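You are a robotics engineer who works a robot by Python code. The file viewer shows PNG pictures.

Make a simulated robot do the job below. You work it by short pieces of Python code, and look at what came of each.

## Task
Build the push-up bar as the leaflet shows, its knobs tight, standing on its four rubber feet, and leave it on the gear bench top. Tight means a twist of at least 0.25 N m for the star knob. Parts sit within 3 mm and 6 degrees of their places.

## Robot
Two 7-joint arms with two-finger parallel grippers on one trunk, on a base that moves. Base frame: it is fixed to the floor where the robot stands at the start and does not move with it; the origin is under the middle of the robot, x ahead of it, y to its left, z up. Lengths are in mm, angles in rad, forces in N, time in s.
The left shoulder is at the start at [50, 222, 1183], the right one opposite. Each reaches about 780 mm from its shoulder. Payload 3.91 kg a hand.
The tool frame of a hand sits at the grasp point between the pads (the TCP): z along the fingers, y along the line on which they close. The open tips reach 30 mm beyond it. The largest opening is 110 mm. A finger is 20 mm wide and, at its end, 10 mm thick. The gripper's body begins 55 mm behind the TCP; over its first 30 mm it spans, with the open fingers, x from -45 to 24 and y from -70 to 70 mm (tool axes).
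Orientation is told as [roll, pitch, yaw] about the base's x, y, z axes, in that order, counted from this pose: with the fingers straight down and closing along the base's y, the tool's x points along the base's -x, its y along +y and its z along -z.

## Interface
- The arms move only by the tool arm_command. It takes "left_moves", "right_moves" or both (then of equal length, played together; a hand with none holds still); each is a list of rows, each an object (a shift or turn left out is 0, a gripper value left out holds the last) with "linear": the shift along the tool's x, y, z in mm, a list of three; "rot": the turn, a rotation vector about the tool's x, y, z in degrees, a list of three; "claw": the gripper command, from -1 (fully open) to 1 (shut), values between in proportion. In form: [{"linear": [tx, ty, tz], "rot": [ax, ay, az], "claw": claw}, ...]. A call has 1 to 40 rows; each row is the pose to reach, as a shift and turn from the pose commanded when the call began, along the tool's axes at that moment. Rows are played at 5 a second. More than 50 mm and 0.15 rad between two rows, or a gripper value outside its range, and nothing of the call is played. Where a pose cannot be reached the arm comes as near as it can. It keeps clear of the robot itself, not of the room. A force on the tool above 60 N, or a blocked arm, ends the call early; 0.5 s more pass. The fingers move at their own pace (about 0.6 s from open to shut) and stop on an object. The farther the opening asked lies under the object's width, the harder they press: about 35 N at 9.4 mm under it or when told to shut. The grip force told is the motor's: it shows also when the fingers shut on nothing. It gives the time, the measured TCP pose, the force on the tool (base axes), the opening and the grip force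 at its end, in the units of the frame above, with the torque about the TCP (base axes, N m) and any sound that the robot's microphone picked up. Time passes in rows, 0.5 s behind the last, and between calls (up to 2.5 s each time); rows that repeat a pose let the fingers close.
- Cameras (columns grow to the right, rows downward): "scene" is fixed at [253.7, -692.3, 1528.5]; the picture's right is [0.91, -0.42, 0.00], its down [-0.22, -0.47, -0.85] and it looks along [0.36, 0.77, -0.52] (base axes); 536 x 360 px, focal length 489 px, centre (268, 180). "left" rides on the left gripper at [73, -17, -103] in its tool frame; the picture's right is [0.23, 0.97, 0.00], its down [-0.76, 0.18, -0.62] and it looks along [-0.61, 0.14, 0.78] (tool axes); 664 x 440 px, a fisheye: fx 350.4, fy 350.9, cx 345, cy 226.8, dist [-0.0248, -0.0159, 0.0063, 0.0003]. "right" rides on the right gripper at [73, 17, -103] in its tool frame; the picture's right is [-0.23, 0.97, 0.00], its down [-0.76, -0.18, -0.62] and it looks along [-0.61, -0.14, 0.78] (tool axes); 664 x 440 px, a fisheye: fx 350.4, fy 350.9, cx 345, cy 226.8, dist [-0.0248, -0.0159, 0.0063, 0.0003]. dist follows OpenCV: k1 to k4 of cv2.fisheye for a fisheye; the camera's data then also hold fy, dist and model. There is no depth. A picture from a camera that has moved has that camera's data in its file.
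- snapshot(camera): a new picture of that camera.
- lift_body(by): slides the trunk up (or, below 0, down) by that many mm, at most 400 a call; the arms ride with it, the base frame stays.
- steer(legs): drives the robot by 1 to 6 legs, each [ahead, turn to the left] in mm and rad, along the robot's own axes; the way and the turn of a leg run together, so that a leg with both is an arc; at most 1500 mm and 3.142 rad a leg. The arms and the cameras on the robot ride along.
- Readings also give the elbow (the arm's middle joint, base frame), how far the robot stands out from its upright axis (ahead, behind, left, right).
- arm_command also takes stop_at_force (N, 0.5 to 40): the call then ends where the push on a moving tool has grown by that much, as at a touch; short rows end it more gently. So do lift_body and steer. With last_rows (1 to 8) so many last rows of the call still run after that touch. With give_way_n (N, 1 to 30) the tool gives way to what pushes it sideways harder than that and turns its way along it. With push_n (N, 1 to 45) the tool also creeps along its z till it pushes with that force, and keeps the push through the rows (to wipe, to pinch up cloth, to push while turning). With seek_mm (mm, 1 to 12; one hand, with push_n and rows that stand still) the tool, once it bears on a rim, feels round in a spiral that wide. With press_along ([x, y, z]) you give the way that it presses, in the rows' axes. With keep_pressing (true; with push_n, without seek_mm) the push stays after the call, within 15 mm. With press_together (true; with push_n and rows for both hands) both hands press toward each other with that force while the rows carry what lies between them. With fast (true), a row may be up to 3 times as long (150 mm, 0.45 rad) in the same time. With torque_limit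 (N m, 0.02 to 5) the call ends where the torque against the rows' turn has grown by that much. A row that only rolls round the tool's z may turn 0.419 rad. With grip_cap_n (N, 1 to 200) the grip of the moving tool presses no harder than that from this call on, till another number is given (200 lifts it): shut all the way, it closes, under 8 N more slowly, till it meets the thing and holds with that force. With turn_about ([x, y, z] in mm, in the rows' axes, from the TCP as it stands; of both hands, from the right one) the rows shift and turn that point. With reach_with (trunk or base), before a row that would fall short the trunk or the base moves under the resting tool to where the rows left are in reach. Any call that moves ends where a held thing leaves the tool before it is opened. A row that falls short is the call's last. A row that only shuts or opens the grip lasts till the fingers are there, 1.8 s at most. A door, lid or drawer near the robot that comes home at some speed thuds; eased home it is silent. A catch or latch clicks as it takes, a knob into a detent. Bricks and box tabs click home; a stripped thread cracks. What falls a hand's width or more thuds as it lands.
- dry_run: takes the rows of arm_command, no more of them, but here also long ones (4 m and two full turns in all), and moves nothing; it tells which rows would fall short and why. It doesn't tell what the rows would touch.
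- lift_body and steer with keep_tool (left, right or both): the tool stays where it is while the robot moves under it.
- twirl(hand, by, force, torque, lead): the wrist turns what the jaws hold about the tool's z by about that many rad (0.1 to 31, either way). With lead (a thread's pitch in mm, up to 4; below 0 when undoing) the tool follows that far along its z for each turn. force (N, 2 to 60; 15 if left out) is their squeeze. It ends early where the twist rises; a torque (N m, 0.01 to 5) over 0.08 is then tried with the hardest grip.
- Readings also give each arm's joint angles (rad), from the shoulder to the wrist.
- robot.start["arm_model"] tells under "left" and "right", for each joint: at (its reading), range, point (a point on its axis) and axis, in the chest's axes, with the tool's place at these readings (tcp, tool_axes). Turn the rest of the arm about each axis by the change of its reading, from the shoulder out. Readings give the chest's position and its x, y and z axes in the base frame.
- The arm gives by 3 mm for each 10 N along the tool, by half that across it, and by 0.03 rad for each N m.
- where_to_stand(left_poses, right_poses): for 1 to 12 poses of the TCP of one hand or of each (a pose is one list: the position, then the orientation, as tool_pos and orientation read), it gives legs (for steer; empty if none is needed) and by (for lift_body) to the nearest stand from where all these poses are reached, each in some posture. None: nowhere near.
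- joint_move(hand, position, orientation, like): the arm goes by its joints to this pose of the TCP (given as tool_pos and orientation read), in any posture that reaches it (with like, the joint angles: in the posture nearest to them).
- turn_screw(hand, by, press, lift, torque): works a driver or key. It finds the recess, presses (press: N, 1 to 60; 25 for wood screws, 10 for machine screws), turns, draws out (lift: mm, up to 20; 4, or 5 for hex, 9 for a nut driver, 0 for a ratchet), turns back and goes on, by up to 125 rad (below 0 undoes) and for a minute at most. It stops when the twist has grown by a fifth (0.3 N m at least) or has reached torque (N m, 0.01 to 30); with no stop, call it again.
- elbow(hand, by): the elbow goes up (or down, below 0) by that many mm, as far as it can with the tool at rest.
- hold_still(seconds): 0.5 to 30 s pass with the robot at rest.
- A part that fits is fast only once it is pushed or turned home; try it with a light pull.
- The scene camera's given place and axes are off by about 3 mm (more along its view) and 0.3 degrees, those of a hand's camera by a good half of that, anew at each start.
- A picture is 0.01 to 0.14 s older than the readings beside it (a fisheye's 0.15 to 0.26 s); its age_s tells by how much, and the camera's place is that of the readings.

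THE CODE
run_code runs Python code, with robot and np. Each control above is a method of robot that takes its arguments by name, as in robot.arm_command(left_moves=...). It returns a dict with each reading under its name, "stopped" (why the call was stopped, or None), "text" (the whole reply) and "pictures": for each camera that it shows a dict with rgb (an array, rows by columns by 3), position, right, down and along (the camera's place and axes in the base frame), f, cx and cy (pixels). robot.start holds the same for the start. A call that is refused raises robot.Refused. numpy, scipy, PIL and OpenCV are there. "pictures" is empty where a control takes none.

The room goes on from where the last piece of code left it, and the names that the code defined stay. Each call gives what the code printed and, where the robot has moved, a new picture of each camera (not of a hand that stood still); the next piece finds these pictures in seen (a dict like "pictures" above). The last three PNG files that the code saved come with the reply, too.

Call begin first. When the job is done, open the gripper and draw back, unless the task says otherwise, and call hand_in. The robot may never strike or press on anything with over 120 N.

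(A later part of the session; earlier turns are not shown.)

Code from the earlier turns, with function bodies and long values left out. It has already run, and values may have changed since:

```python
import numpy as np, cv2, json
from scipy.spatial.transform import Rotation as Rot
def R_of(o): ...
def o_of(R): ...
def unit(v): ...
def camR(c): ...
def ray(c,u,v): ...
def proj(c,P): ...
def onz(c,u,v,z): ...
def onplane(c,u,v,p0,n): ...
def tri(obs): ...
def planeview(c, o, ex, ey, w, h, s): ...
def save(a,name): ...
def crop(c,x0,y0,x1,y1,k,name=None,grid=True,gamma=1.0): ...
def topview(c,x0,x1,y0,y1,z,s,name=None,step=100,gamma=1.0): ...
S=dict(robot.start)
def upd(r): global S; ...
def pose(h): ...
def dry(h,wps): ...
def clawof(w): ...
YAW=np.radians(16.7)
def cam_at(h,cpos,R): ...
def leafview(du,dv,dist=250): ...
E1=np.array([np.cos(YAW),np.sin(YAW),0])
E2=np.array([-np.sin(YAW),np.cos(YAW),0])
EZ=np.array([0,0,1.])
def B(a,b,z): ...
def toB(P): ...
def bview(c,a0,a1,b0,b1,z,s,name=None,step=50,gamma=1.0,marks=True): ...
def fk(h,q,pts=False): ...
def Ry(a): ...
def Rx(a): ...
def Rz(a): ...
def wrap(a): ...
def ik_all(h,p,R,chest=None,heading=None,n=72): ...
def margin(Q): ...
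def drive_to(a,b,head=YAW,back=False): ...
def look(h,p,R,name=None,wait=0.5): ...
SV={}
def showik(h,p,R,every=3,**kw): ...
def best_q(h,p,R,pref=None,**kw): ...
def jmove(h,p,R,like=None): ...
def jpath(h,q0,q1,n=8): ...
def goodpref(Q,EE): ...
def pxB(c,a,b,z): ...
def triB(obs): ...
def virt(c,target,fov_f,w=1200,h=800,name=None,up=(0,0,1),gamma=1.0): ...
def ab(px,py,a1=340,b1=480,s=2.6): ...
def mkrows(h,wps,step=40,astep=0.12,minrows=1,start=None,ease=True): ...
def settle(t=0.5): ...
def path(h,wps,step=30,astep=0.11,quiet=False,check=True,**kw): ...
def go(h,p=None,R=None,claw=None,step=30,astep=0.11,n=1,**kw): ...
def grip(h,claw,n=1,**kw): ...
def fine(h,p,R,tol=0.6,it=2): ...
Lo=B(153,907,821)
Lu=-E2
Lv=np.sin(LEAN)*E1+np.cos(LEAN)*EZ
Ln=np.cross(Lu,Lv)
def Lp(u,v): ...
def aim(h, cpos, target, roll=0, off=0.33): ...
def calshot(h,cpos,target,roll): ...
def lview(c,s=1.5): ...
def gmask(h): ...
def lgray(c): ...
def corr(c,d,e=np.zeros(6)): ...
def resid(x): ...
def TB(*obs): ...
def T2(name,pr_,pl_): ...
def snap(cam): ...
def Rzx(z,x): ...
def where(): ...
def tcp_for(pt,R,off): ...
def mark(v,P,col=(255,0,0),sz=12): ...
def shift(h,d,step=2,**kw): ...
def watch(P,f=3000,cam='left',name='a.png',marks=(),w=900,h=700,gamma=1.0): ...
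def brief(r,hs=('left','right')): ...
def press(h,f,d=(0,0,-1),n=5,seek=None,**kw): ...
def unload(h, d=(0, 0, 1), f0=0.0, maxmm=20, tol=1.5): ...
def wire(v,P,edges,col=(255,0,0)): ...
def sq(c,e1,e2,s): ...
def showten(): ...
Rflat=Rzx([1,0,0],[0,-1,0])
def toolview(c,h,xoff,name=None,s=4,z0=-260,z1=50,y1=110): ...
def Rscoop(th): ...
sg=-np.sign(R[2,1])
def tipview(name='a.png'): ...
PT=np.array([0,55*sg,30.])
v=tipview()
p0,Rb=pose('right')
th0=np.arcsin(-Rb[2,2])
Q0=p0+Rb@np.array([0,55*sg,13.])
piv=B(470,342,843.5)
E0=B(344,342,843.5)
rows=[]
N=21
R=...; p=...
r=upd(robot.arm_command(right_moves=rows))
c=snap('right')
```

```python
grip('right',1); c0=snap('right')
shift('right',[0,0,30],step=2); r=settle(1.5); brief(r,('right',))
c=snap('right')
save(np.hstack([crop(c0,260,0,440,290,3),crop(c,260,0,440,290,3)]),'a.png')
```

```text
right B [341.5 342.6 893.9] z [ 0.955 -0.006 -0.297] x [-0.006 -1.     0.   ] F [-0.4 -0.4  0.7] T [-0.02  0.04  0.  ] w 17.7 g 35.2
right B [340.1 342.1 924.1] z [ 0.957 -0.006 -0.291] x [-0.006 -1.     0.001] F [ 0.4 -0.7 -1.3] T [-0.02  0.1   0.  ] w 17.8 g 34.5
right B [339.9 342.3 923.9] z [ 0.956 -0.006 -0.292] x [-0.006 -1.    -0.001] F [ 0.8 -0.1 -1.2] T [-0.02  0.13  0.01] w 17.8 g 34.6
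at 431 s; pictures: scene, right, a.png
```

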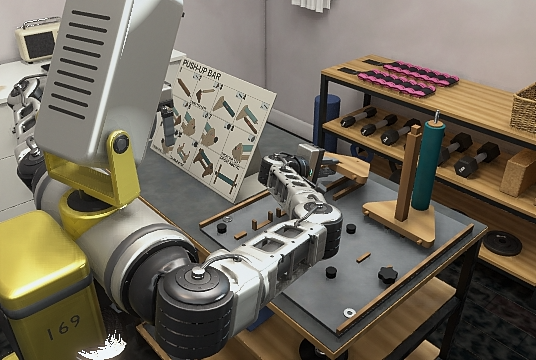

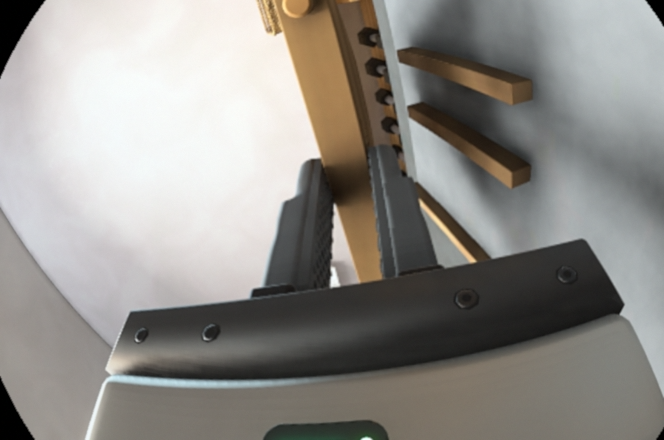

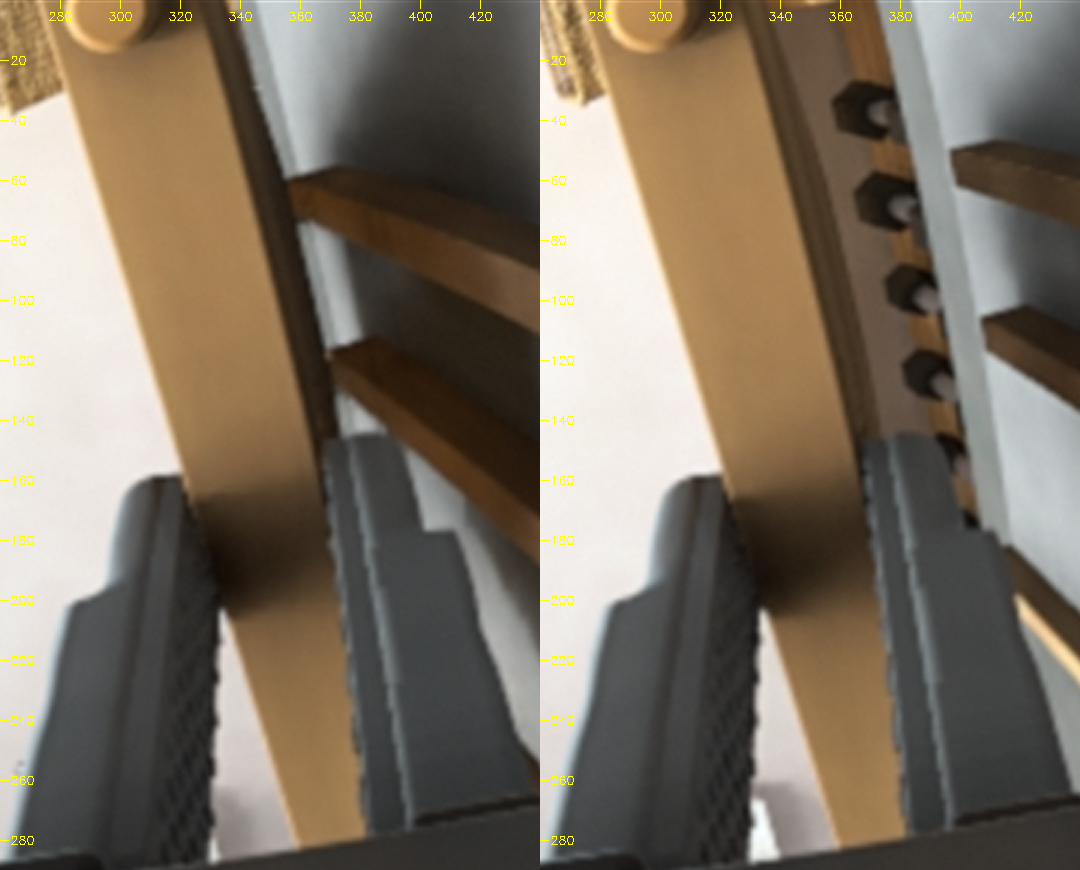

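```python
go('right',B(300,320,970),step=15,quiet=True)
go('right',B(170,200,1000),Rflat,step=20); print(S['right_joint angles'],toB(S['right_elbow']))
pl_,Rl_=aim('left',B(150,400,1200),B(245,200,1000),0); print(toB(pl_))
go('left',B(100,480,1130),R_of([0,-0.3,YAW-0.6]),quiet=True)
go('left',pl_,Rl_); settle(1)
c=snap('left'); SV['pi1']=c; PI1=pose('right')
def inhand_top(c,yoff,name=None,s=5):
    p,R=pose('right')
    a=np.ascontiguousarray(planeview(c,p+R@np.array([-110,yoff,160]),R[:,0],-R[:,2],220,170,s))
    for z in range(0,160,20):
        cv2.putText(a,str(z),(2,int((160-z)*s)+4),0,0.4,(255,255,0),1)
        for x in range(-100,101,20): cv2.drawMarker(a,(int((x+110)*s),int((160-z)*s)),(255,0,0),cv2.MARKER_CROSS,5,1)
    for x in range(-100,101,20): cv2.putText(a,str(x),(int((x+110)*s)-10,14),0,0.4,(255,255,0),1)
    if name: save(a,name)
inhand_top(c,-9*sg,'a.png')
pl_,Rl_=aim('left',B(150,450,1030),B(245,200,1000),0); print(toB(pl_))
```

```text
right B [169.2 197.8 997.4] z [ 1.     0.002 -0.004] x [ 0.002 -1.     0.002] F [ 0.8  0.4 -1.5] T [-0.03  0.11  0.  ] w 17.8 g 35.0
[1.466, 0.454, -1.799, 2.183, -0.202, -1.763, 0.171] [  16.5  -80.8 1051.5]
[ 214.2  304.5 1145.3]
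left B [ 214.2  303.4 1146.8] z [ 0.21  -0.434 -0.876] x [-0.378  0.79  -0.482] F [0.  0.4 0.8] T [-0.   -0.01 -0.01] w 110.1 g 0.1
[ 210.1  339.8 1052. ]
at 441 s; pictures: scene, right, left, a.png
```

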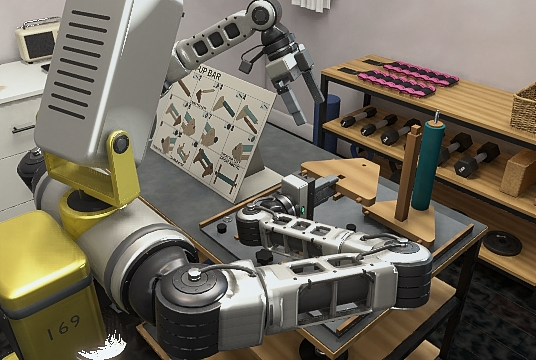

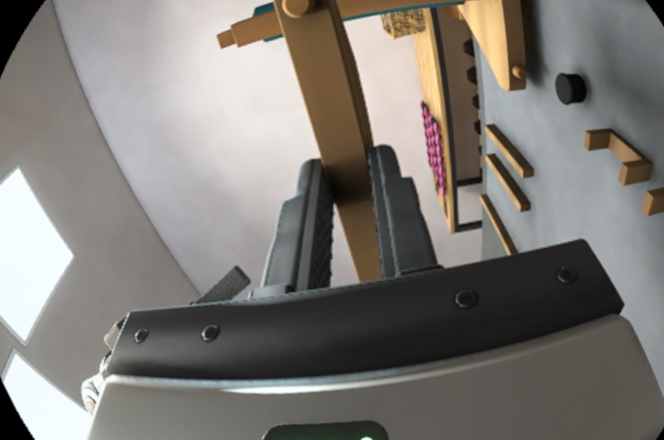

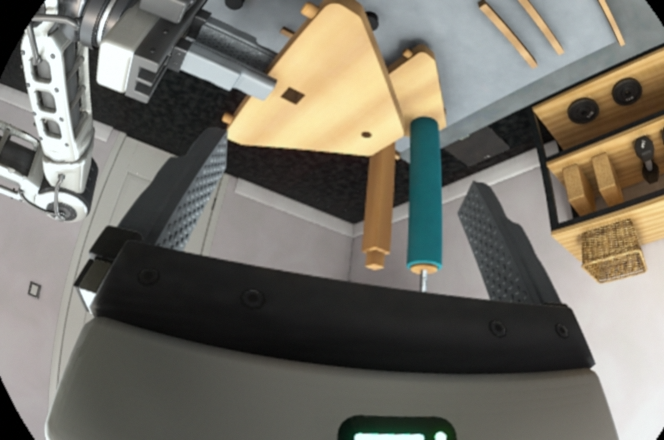

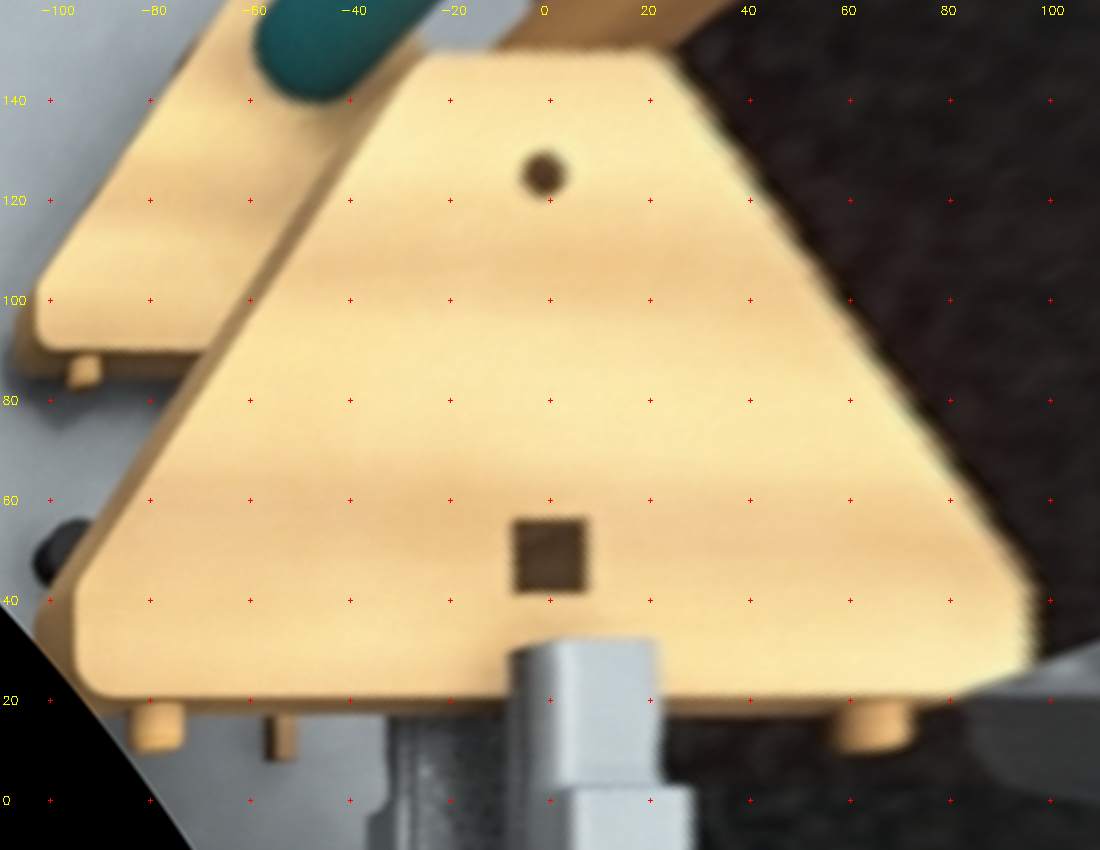

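```python
pR,RR=pose('right')
dirL=np.array([0.5,-0.866,0]); Rho=Rzx(dirL,[0.866,0.5,0])
pg=pR+RR@np.array([-72,0,43.]); print(toB(pg))
pre=pg-Rho[:,2]*110
print(best_q('left',pre,Rho,lambda Q,E:Q[:,1]<1.57))
go('left',B(130,430,1100),Rzx([0.45,-0.7,-0.5],[0,0.6,-0.8]),quiet=True)
go('left',pre,Rho,claw=clawof(50)); settle(1); print(S['left_joint angles'],toB(S['left_elbow']))
c=snap('left'); SV['ho1']=c
def plate_pts(o,ex,ez,en,h):  # o: middle of base edge at mid thickness
    out=[(-95,3),(-95,21),(-25,130),(25,130),(95,21),(95,3),(88,0),(-88,0)]
    return [o+x*ex+z*ez+h*en for x,z in out]
E8=[(i,(i+1)%8) for i in range(8)]
v=virt(c,pR+RR@np.array([-30,0,70.]),1300,1200,500)
for h_ in (9,-9): wire(v,plate_pts(pR+RR@np.array([0,0,21.]),RR[:,0],RR[:,2],RR[:,1],h_),E8)
save(v['rgb'],'a.png')
```

```text
[212.5 270.  997.3]
[ 0.30539941  0.10834596  0.12147033  2.03901207  1.35016636 -1.27003088 -2.3107062 ]
left B [158.4 367.7 996.8] z [ 0.502 -0.865 -0.002] x [ 0.865  0.502 -0.002] F [-0.6  0.2  0.2] T [ 0.03 -0.02  0.03] w 50.3 g 0.1
[0.595, 0.991, -0.672, 2.04, 2.08, -0.353, -2.473] [-151.8  715.4  948.2]
at 448 s; pictures: scene, left, a.png
```

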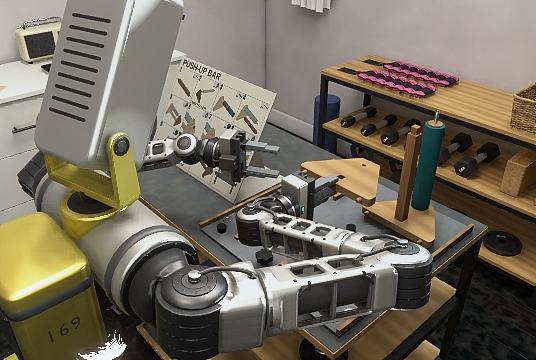

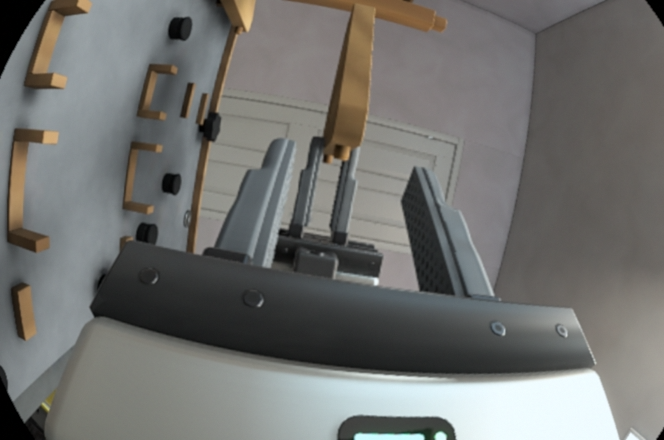

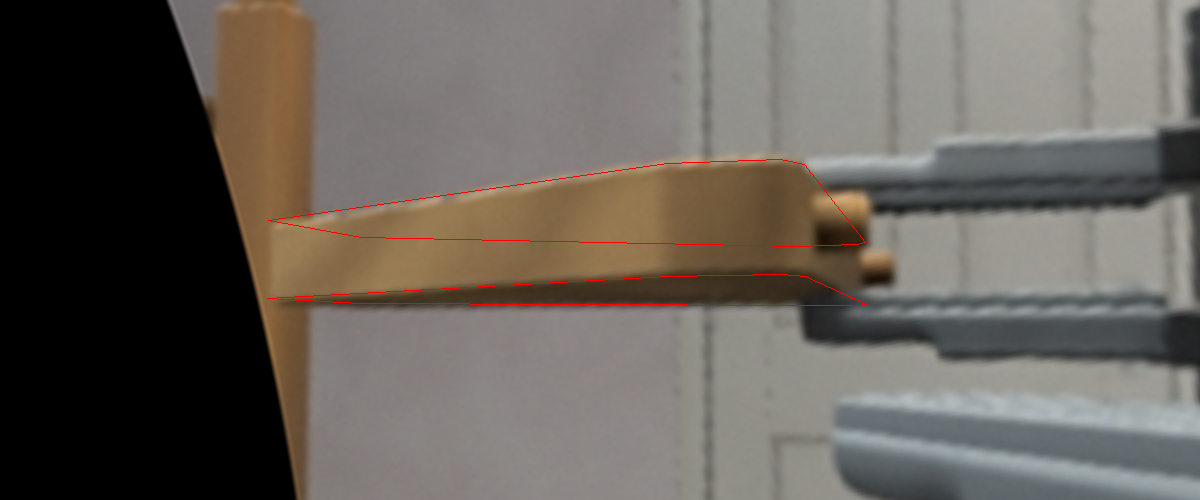

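```python
go('left',pg-Rho[:,2]*45,Rho,step=15,quiet=True); go('left',pg,Rho,step=5,stop_at_force=4); fine('left',pg,Rho)
grip('left',clawof(26)); grip('left',1); r=settle(); brief(r)
grip('right',clawof(44)); r=settle(1); brief(r)
c=snap('right'); v=virt(c,pR+RR@np.array([20,0,40.]),900,1200,500)
for h_ in (9,-9): wire(v,plate_pts(pR+RR@np.array([0,0,21.]),RR[:,0],RR[:,2],RR[:,1],h_),E8)
save(v['rgb'],'a.png')
```

```text
left B [210.  270.6 998.5] z [ 0.502 -0.865  0.006] x [0.865 0.502 0.002] F [-0.3  0.2 -0.8] T [0.01 0.04 0.  ] w 50.3 g 0.0
left at [210.6 270.8 996.8] err [-1.9  0.8 -0.5] [ 0.008 -0.002  0.004]
left B [210.7 270.9 996.9] z [ 0.503 -0.864 -0.004] x [0.864 0.503 0.007] F [-1.  -0.9  0. ] T [-0.01  0.01  0.03] w 26.4 g 0.2
left B [210.9 270.8 996.9] z [ 0.502 -0.865 -0.005] x [0.865 0.502 0.003] F [-0.7 -0.4  0.3] T [-0.11  0.18 -0.03] w 17.8 g 35.2
left B [210.9 270.8 996.9] z [ 0.502 -0.865 -0.005] x [0.865 0.502 0.001] F [0.7 0.3 0.9] T [-0.12  0.2  -0.07] w 17.7 g 35.3
right B [169.7 198.  997.4] z [1.    0.004 0.001] x [ 0.004 -1.     0.002] F [ 0.2 -0.4 -3.3] T [ 0.04 -0.    0.04] w 17.8 g 34.7
right B [169.  197.3 997.7] z [1.    0.004 0.001] x [ 0.004 -1.     0.   ] F [ 0.1 -0.9  0.1] T [ 0.01 -0.02  0.02] w 43.8 g 0.1
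left B [211.5 271.9 997.2] z [ 0.501 -0.865 -0.012] x [0.865 0.501 0.007] F [-0.5 -0.   0.2] T [0.12 0.1  0.01] w 17.7 g 35.2
right B [169.6 197.5 998.6] z [ 1.     0.004 -0.001] x [ 0.004 -1.     0.002] F [-0.1 -0.5  0.9] T [0.01 0.01 0.03] w 43.8 g 0.0
at 458 s; pictures: scene, right, left, a.png
```

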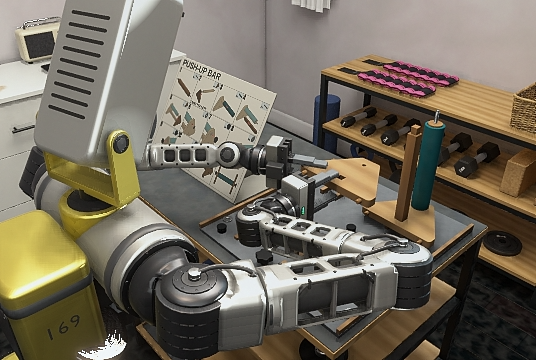

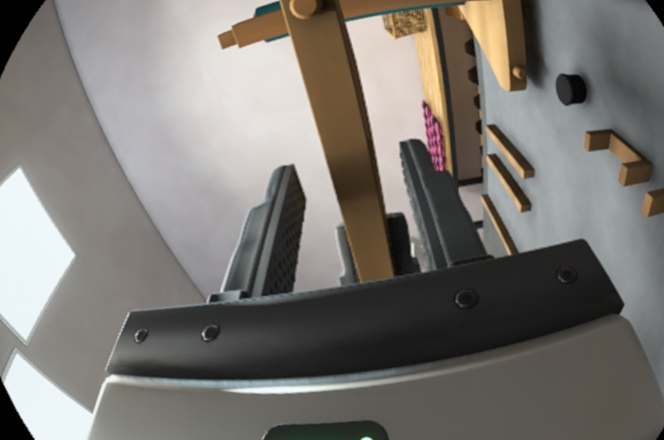

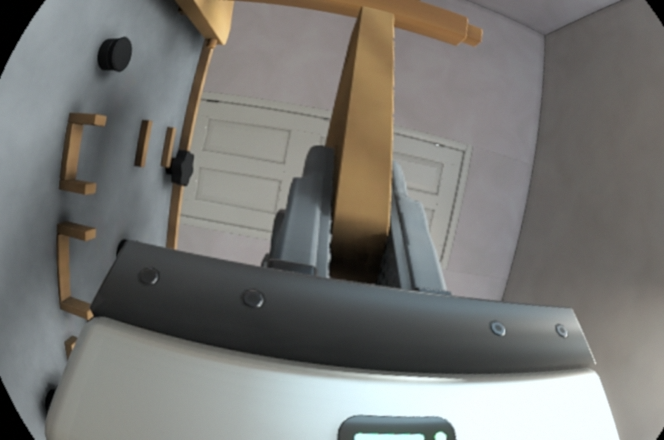

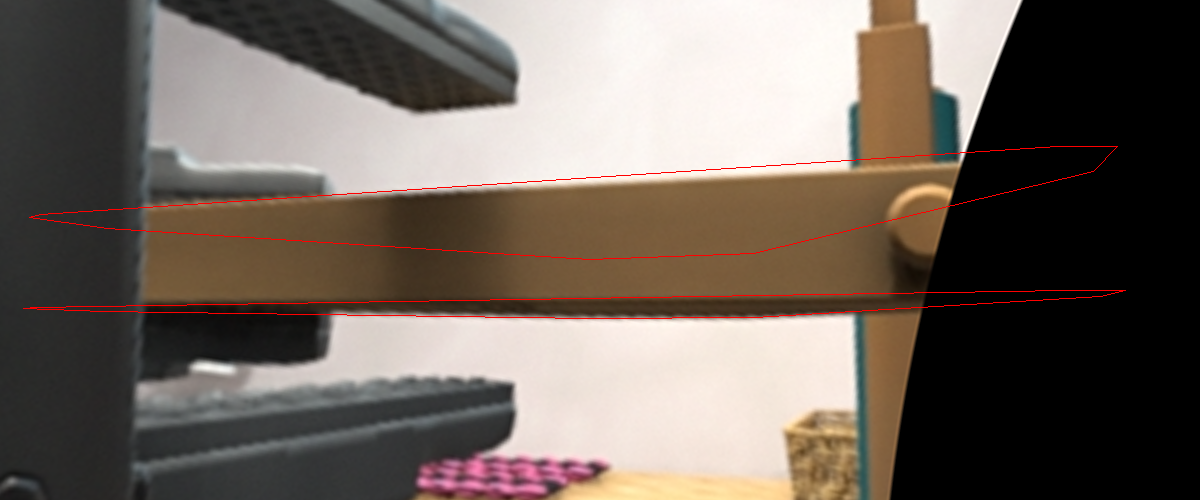

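```python
pn=pR+RR@np.array([38,0,38.])-EZ*0.5
go('right',pn,RR,step=6,stop_at_force=4); fine('right',pn,RR)
grip('right',clawof(26)); grip('right',1); r=settle(); brief(r)
grip('left',clawof(50)); p,R=pose('left'); go('left',p-R[:,2]*110,R,step=15,quiet=True); settle()
c=snap('left'); SV['ho2']=c; pR,RR=pose('right')
PO=np.array([-38,0,-17.])
v=virt(c,pR+RR@np.array([-60,0,40.]),1300,1200,500)
for h_ in (9,-9): wire(v,plate_pts(pR+RR@PO,RR[:,0],RR[:,2],RR[:,1],h_),E8)
save(v['rgb'],'b.png')
go('left',B(130,430,1100),Rzx([0.45,-0.7,-0.5],[0,0.6,-0.8]),quiet=True,claw=-1)
pl_,Rl_=aim('left',B(190,330,1230),B(255,190,1000),0); print(toB(pl_))
go('left',pl_,Rl_); settle(1)
c=snap('left'); SV['pi2']=c; PI2=pose('right')
def inhand_top(c,yoff,name=None,s=5,x0=-150,z1=130):
    p,R=pose('right')
    a=np.ascontiguousarray(planeview(c,p+R@np.array([x0,yoff,z1]),R[:,0],-R[:,2],220,170,s))
    for z in range(-40,z1,20):
        cv2.putText(a,str(z),(2,int((z1-z)*s)+4),0,0.4,(255,255,0),1)
        for x in range(-140,101,20): cv2.drawMarker(a,(int((x-x0)*s),int((z1-z)*s)),(255,0,0),cv2.MARKER_CROSS,5,1)
    for x in range(-140,101,20): cv2.putText(a,str(x),(int((x-x0)*s)-10,14),0,0.4,(255,255,0),1)
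    if name: save(a,name)
inhand_top(c,-9*sg,'a.png')
```

```text
right B [206.4 160.3 996.5] z [1.    0.004 0.001] x [ 0.004 -1.     0.002] F [ 0.8 -0.4  0.4] T [-0.04  0.   -0.01] w 43.8 g 0.1
right at [208.2 159.1 995.2] err [ 0.5 -0.9 -1.8] [ 0.001  0.006 -0.004]
right B [208.2 158.9 994.9] z [ 1.    -0.004 -0.001] x [-0.004 -1.     0.008] F [-0.3 -0.   0.1] T [ 0.02  0.   -0.02] w 26.1 g 0.1
right B [206.9 160.5 996.7] z [ 1.    -0.004 -0.002] x [-0.004 -1.     0.003] F [-0.2 -0.9  0.5] T [0.14 0.04 0.  ] w 17.6 g 35.1
left B [211.2 271.9 996.9] z [ 0.501 -0.865 -0.01 ] x [0.865 0.501 0.007] F [0.4 0.4 0.1] T [0.11 0.02 0.05] w 17.7 g 35.1
right B [206.9 160.5 996.7] z [ 1.    -0.004 -0.002] x [-0.004 -1.     0.001] F [ 0.2 -0.5  1.3] T [ 0.19 -0.   -0.03] w 17.6 g 34.9
left B [212.5 271.4 998.8] z [ 0.502 -0.865  0.   ] x [0.865 0.502 0.01 ] F [-0.5  0.5  0.1] T [0.   0.01 0.02] w 49.7 g 0.0
[ 246.3  249.1 1149.3]
left B [ 246.8  250.  1149.4] z [ 0.111 -0.237 -0.965] x [-0.404  0.876 -0.262] F [0.2 0.4 0.5] T [-0.01  0.   -0.03] w 110.0 g 0.0
at 476 s; pictures: scene, right, left, b.png, a.png
```

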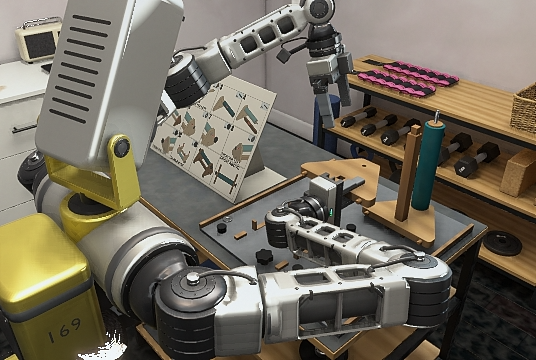

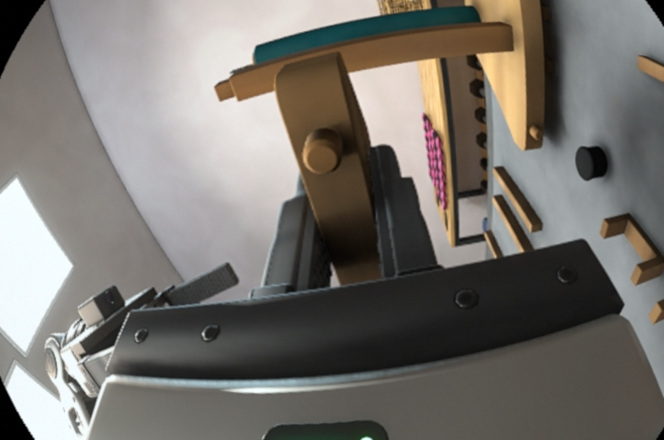

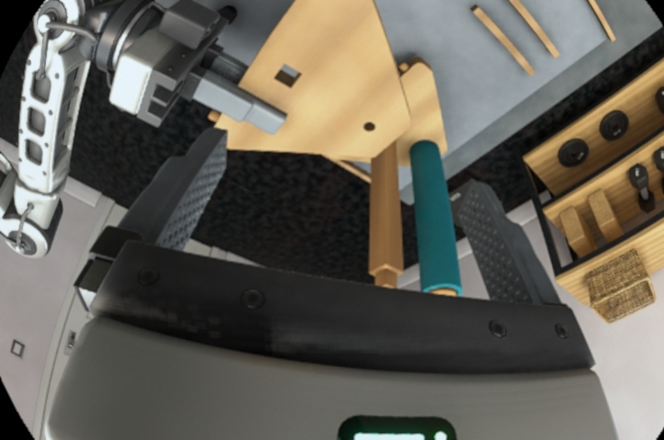

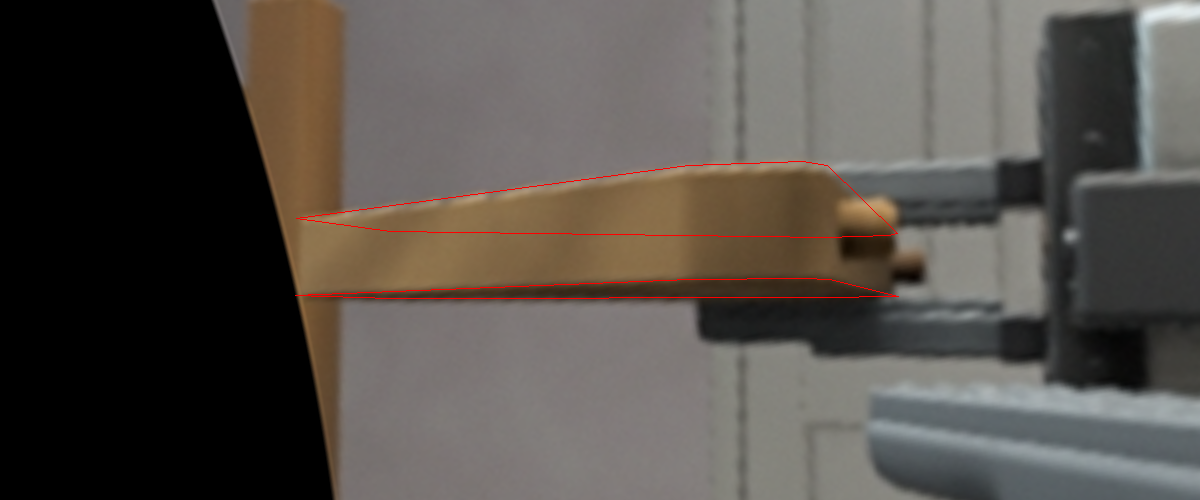

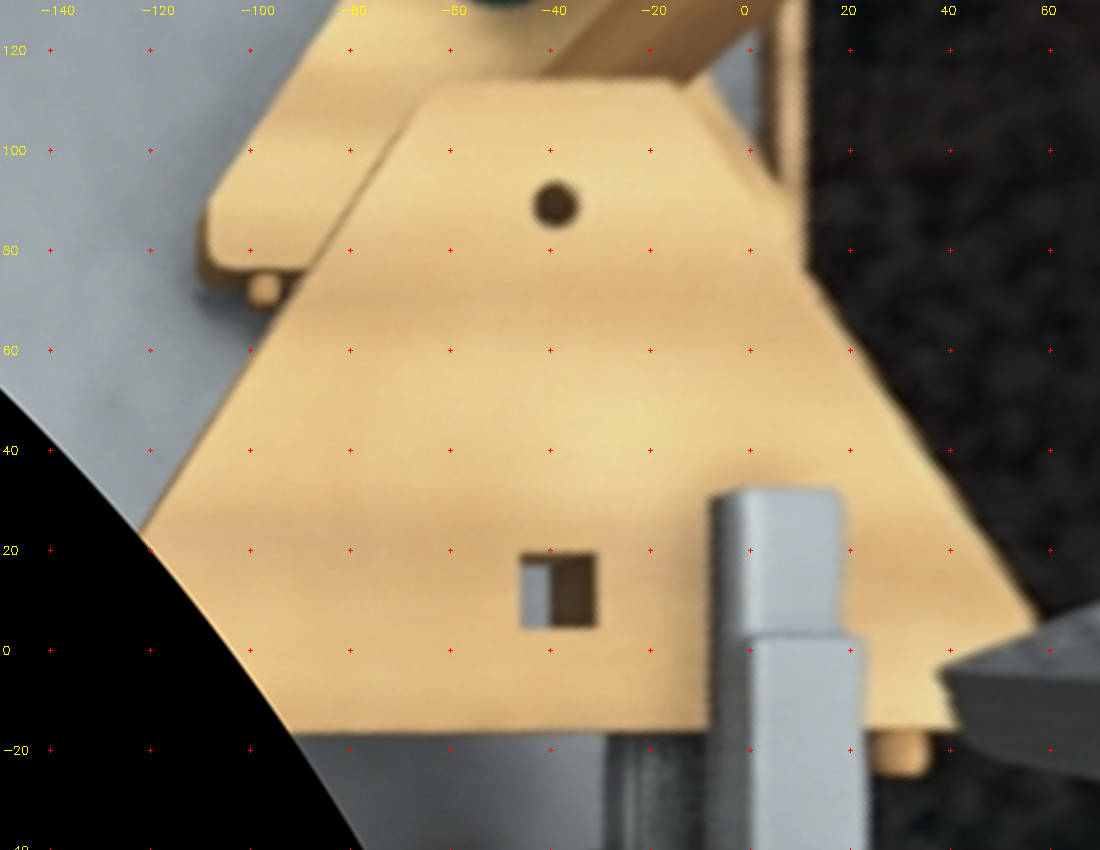

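```python
def boxpts(x,y,z,n=3):
    return np.array([[i,j,k] for i in np.linspace(*x,n) for j in np.linspace(*y,n) for k in np.linspace(*z,n)])
def handpts(h,w=110):
    cy=17 if h=='right' else -17
    P=[boxpts((-10,10),(w/2,w/2+10),(0,30)),boxpts((-10,10),(-w/2-10,-w/2),(0,30)),boxpts((-12,12),(w/2,w/2+15),(-60,0)),boxpts((-12,12),(-w/2-15,-w/2),(-60,0)),
       boxpts((-24,24),(-53,53),(-102,-55),5),boxpts((-46,-24),(-18,18),(-94,-55)),boxpts((55,98),(cy-24,cy+24),(-135,-88))]
    P.append(np.array([[38*np.cos(t),38*np.sin(t),z] for t in np.arange(0,6.28,0.5) for z in np.arange(-230,-100,16)]))
    return np.vstack(P)
def d_leaf(P):
    u=np.clip((P-Lo)@Lu,0,420); v=np.clip((P-Lo)@Lv,0,300)
    return np.linalg.norm(P-(Lo+u[:,None]*Lu+v[:,None]*Lv+5*Ln),axis=1).min()
def hworld(h,p,R,w=110): return handpts(h,w)@R.T+p
def clear(h,p,R,w=110):
    P=hworld(h,p,R,w); o='left' if h=='right' else 'right'; Q=hworld(o,*pose(o),S[o+'_grip_width'])
    from scipy.spatial import cKDTree
    print('clear: leaflet',round(d_leaf(P)),'lowest',round(P[:,2].min()),'other hand',round(cKDTree(Q).query(P)[0].min()))
STUD=B(448.6,134.9,1110); TEN=B(371,136.5,1096)
pl_,Rl_=aim('left',B(235,405,1025),B(420,135,1100),0); print(toB(pl_)); clear('left',pl_,Rl_)
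go('left',B(230,380,1150),Rzx([0.45,-0.7,-0.5],[0,0.6,-0.8]),quiet=True)
go('right',B(180,97,1000),Rflat,step=20,quiet=True)
go('left',pl_,Rl_); print(toB(S['left_elbow']))
go('right',B(200,97,1150),Rflat,step=20); settle(1)
cl=snap('left'); cr=snap('right'); SV['s5l']=cl; SV['s5r']=cr
vl=virt(cl,B(410,135,1095),2500,1000,450); vr=virt(cr,B(410,135,1095),2500,1000,450)
for v in (vl,vr): mark(v,STUD); mark(v,TEN)
save(np.vstack([vl['rgb'],vr['rgb']]),'a.png')
```

```text
[ 311.2  323.8 1086.8]
clear: leaflet 43 lowest 999 other hand 116
left B [ 313.6  325.  1089.4] z [ 0.559 -0.822 -0.109] x [-0.059  0.091 -0.994] F [ 0.1  0.8 -0.2] T [ 0.03 -0.01  0.01] w 110.0 g 0.0
[ -21.1  632.1 1016.1]
right B [ 201.2   96.5 1151.5] z [ 1.    -0.003  0.003] x [-0.003 -1.    -0.003] F [ 0.5  0.6 -1.8] T [-0.06  0.07  0.03] w 17.5 g 35.5
at 486 s; pictures: scene, right, left, a.png
```

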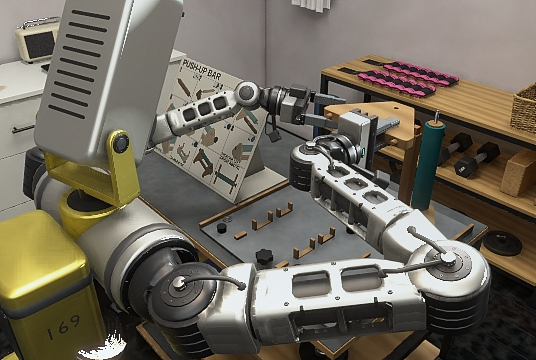

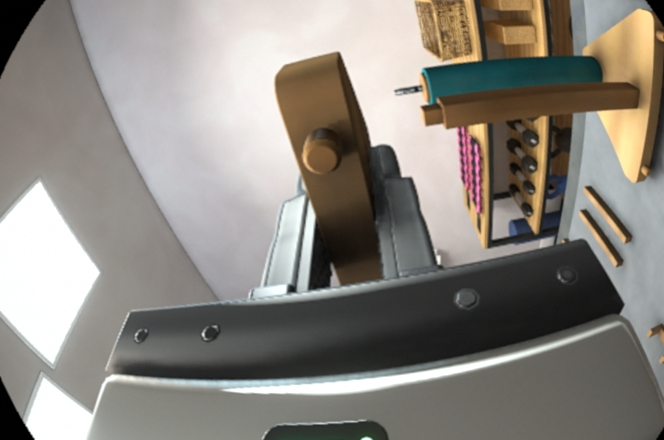

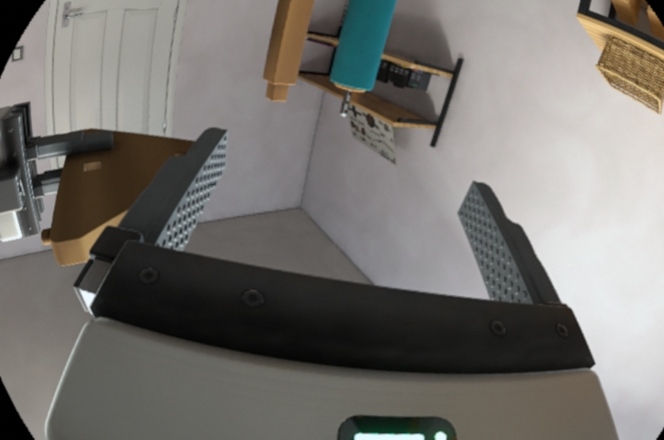

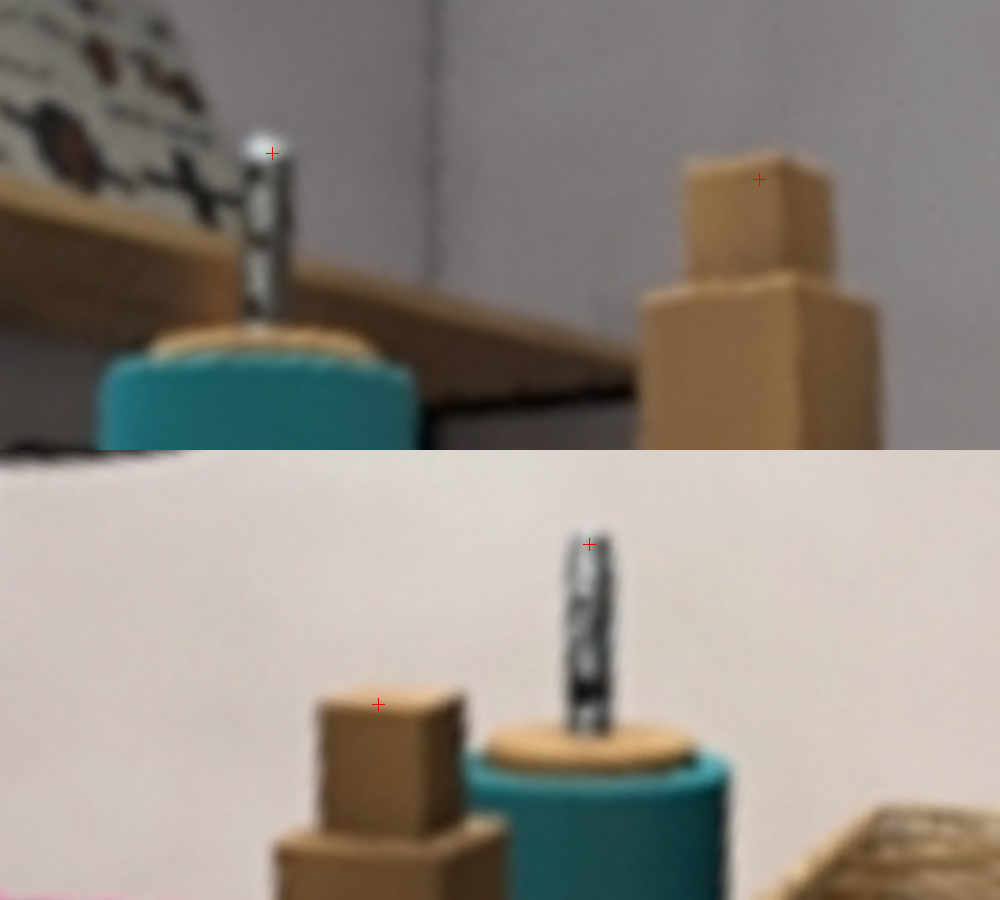

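```python
STUD,e1=tri([(vl,266,134),(vr,590,87)]); TEN,e2=tri([(vl,759,168),(vr,392,248)]); print(toB(STUD),e1,toB(TEN),e2,np.linalg.norm((STUD-TEN)[:2]))
d=toB(STUD)-toB(TEN); yawP=np.arctan2(d[1],d[0]); print(np.degrees(yawP))
holeT=np.array([-40.3,9*sg,88.2]); mortT=np.array([-39.8,9*sg,11.])   # on the underside
yt=yawP-np.radians(0.4); Rp=Rzx([np.cos(yt),np.sin(yt),0],[np.sin(yt),-np.cos(yt),0])
go('right',tcp_for(STUD+EZ*30,Rp,holeT),Rp,step=15,quiet=True)
go('right',tcp_for(STUD+EZ*7,Rp,holeT),Rp,step=5,quiet=True); fine('right',tcp_for(STUD+EZ*6,Rp,holeT),Rp)
def show5(name='a.png'):
    p,R=pose('right'); cl=snap('left'); cr=snap('right')
    vl=virt(cl,B(410,135,1105),2800,1100,450,gamma=0.7); vr=virt(cr,B(410,135,1100),2200,1100,450,gamma=0.7)
    for v in (vl,vr): mark(v,STUD,(0,255,0)); mark(v,TEN,(0,255,0)); mark(v,p+R@holeT); mark(v,p+R@mortT)
    save(np.vstack([vl['rgb'],vr['rgb']]),name); print('hole',toB(p+R@holeT),'mort',toB(p+R@mortT)); return vl,vr
vl,vr=show5()
```

```text
[ 449.3  135.2 1111.8] [0.9 0.9] [ 371.6  135.1 1097.2] [0.5 0.5] 77.69890604120496
0.07373970125962621
right at [ 359.9   93.9 1126.8] err [-1.  -1.4  0. ] [-0.002  0.003  0.   ]
hole [ 448.3  133.8 1117.4] mort [ 371.1  133.7 1117.7]
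at 492 s; pictures: scene, right, a.png
```

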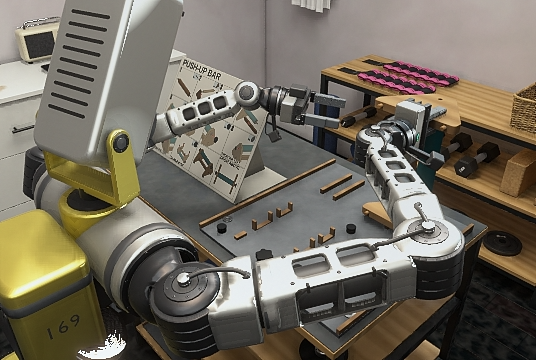

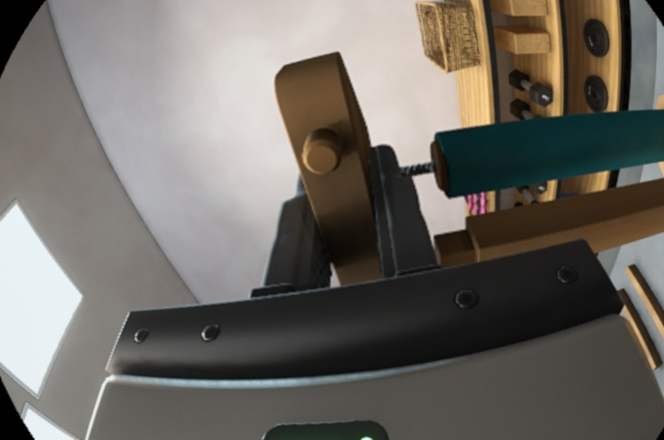

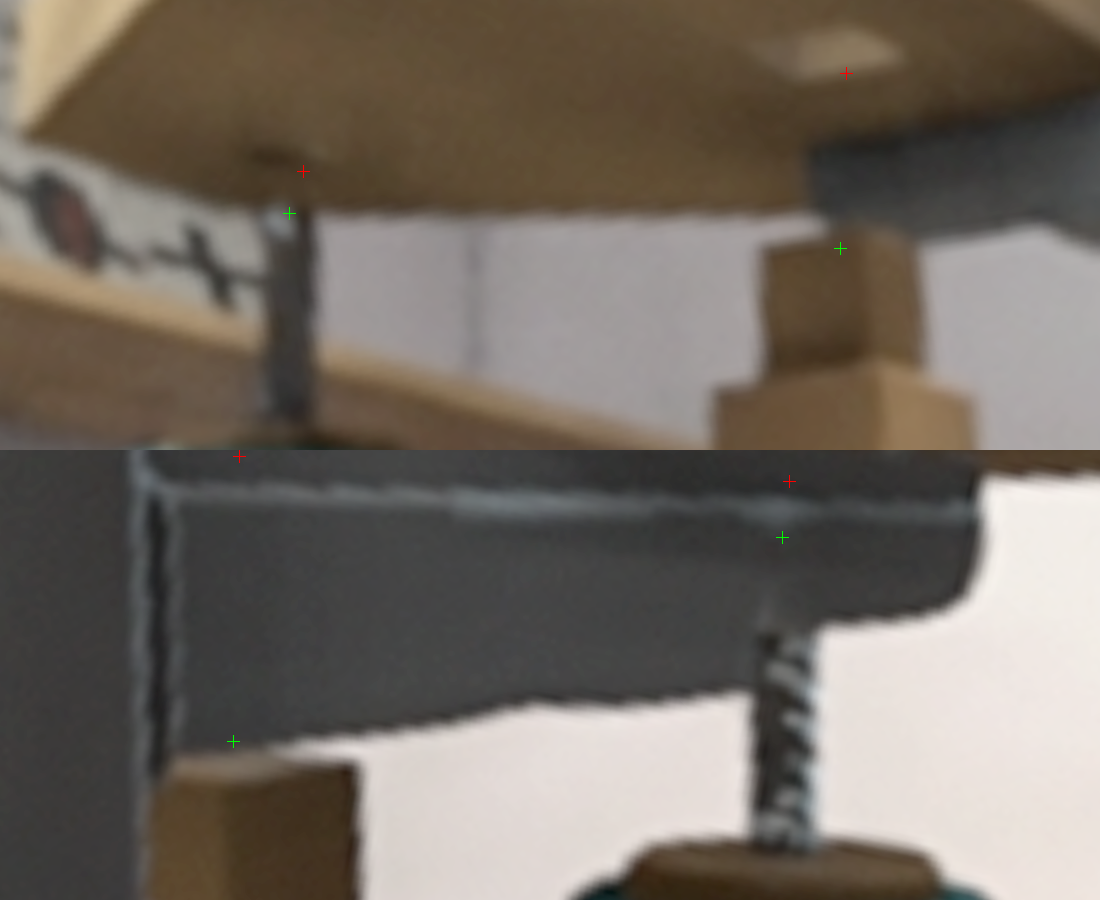

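```python
shift('right',[0,0.5,-19],step=1,stop_at_force=3); r=settle(); brief(r,('right',))
vl,vr=show5()
```

```text
right B [ 362.1   95.7 1108.3] z [ 1.    -0.005 -0.004] x [-0.005 -1.    -0.001] F [ 0.   0.8 -1.5] T [-0.05  0.06 -0.02] w 17.5 g 34.9
right B [ 362.1   95.6 1108.3] z [ 1.    -0.005 -0.004] x [-0.005 -1.    -0.001] F [ 0.4 -0.1 -1.2] T [-0.09  0.06  0.02] w 17.5 g 34.9
hole [ 450.5  135.4 1099. ] mort [ 373.3  135.3 1099.3]
at 497 s; pictures: scene, right, a.png
```

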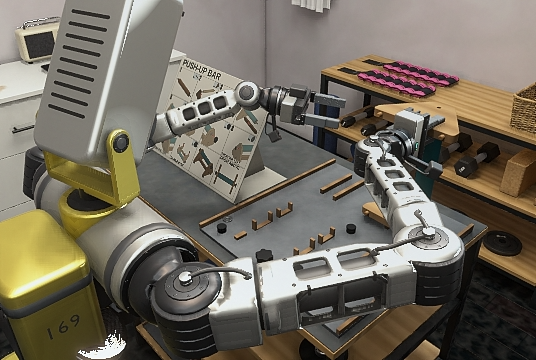

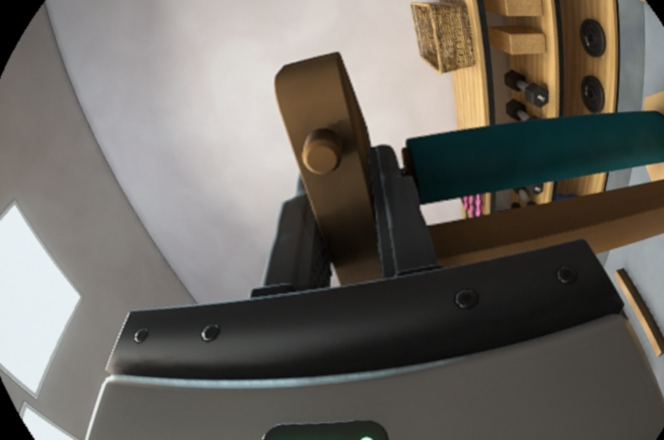

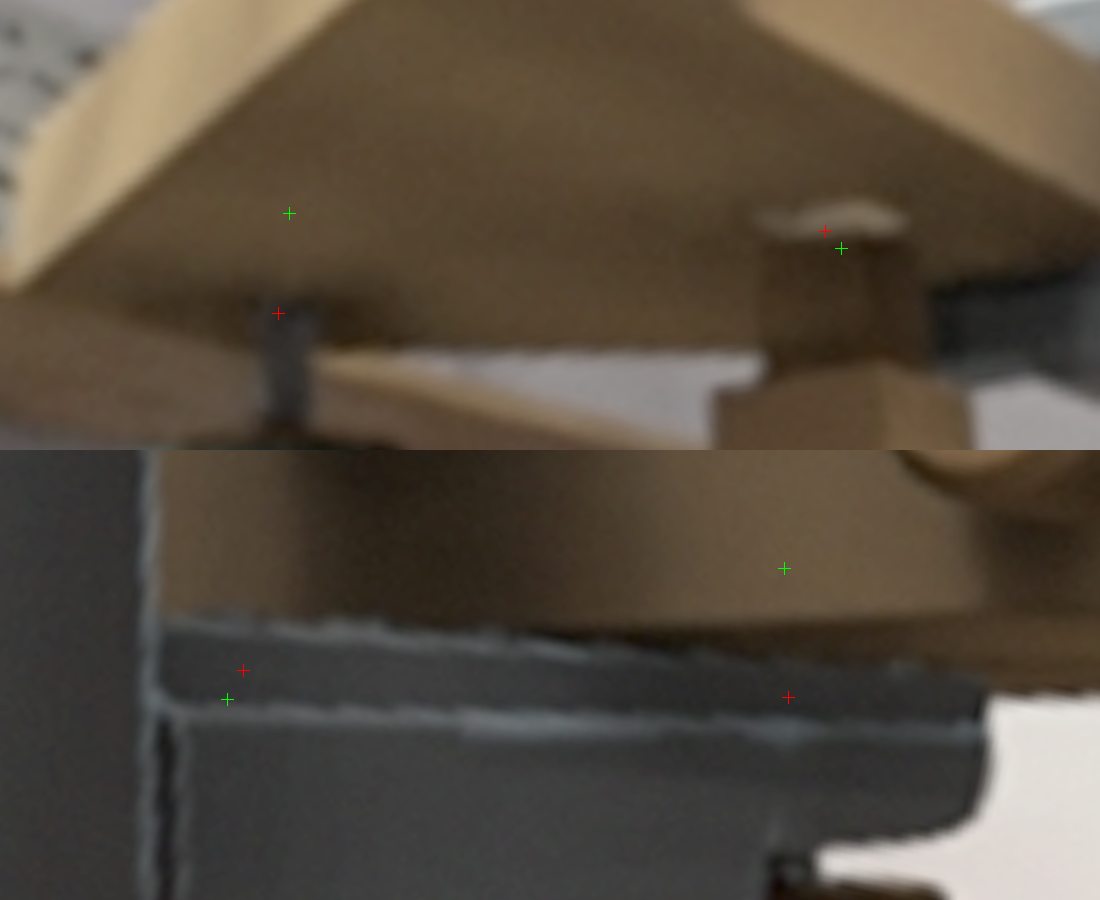

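```python
shift('right',[-0.8,-0.4,-1],step=1); shift('right',[0,0,-22],step=1,stop_at_force=3); r=settle(); brief(r,('right',))
vl,vr=show5()
```

```text
right B [ 361.2   94.  1108. ] z [ 1.    -0.006 -0.002] x [-0.006 -1.     0.001] F [-0.6  0.7 -1.7] T [-0.06  0.02 -0.01] w 17.5 g 35.2
right B [ 360.3   93.6 1105.2] z [ 1.    -0.004 -0.003] x [-0.004 -1.    -0.003] F [-1.  -0.4  0.4] T [ 0.05  0.   -0.02] w 17.5 g 35.2
   t 499.3 | stopped in row 6 (right hand): the force on the tool changed by as much as was asked; the commanded pose now lies on the row's line, as far along as the tool got
right B [ 360.3   93.8 1105.6] z [ 1.    -0.006 -0.007] x [-0.006 -1.     0.004] F [0.1 0.3 1.1] T [0.03 0.05 0.03] w 17.5 g 34.9
hole [ 448.6  133.5 1095.8] mort [ 371.4  133.5 1096.4]
at 500 s; pictures: scene, a.png
```

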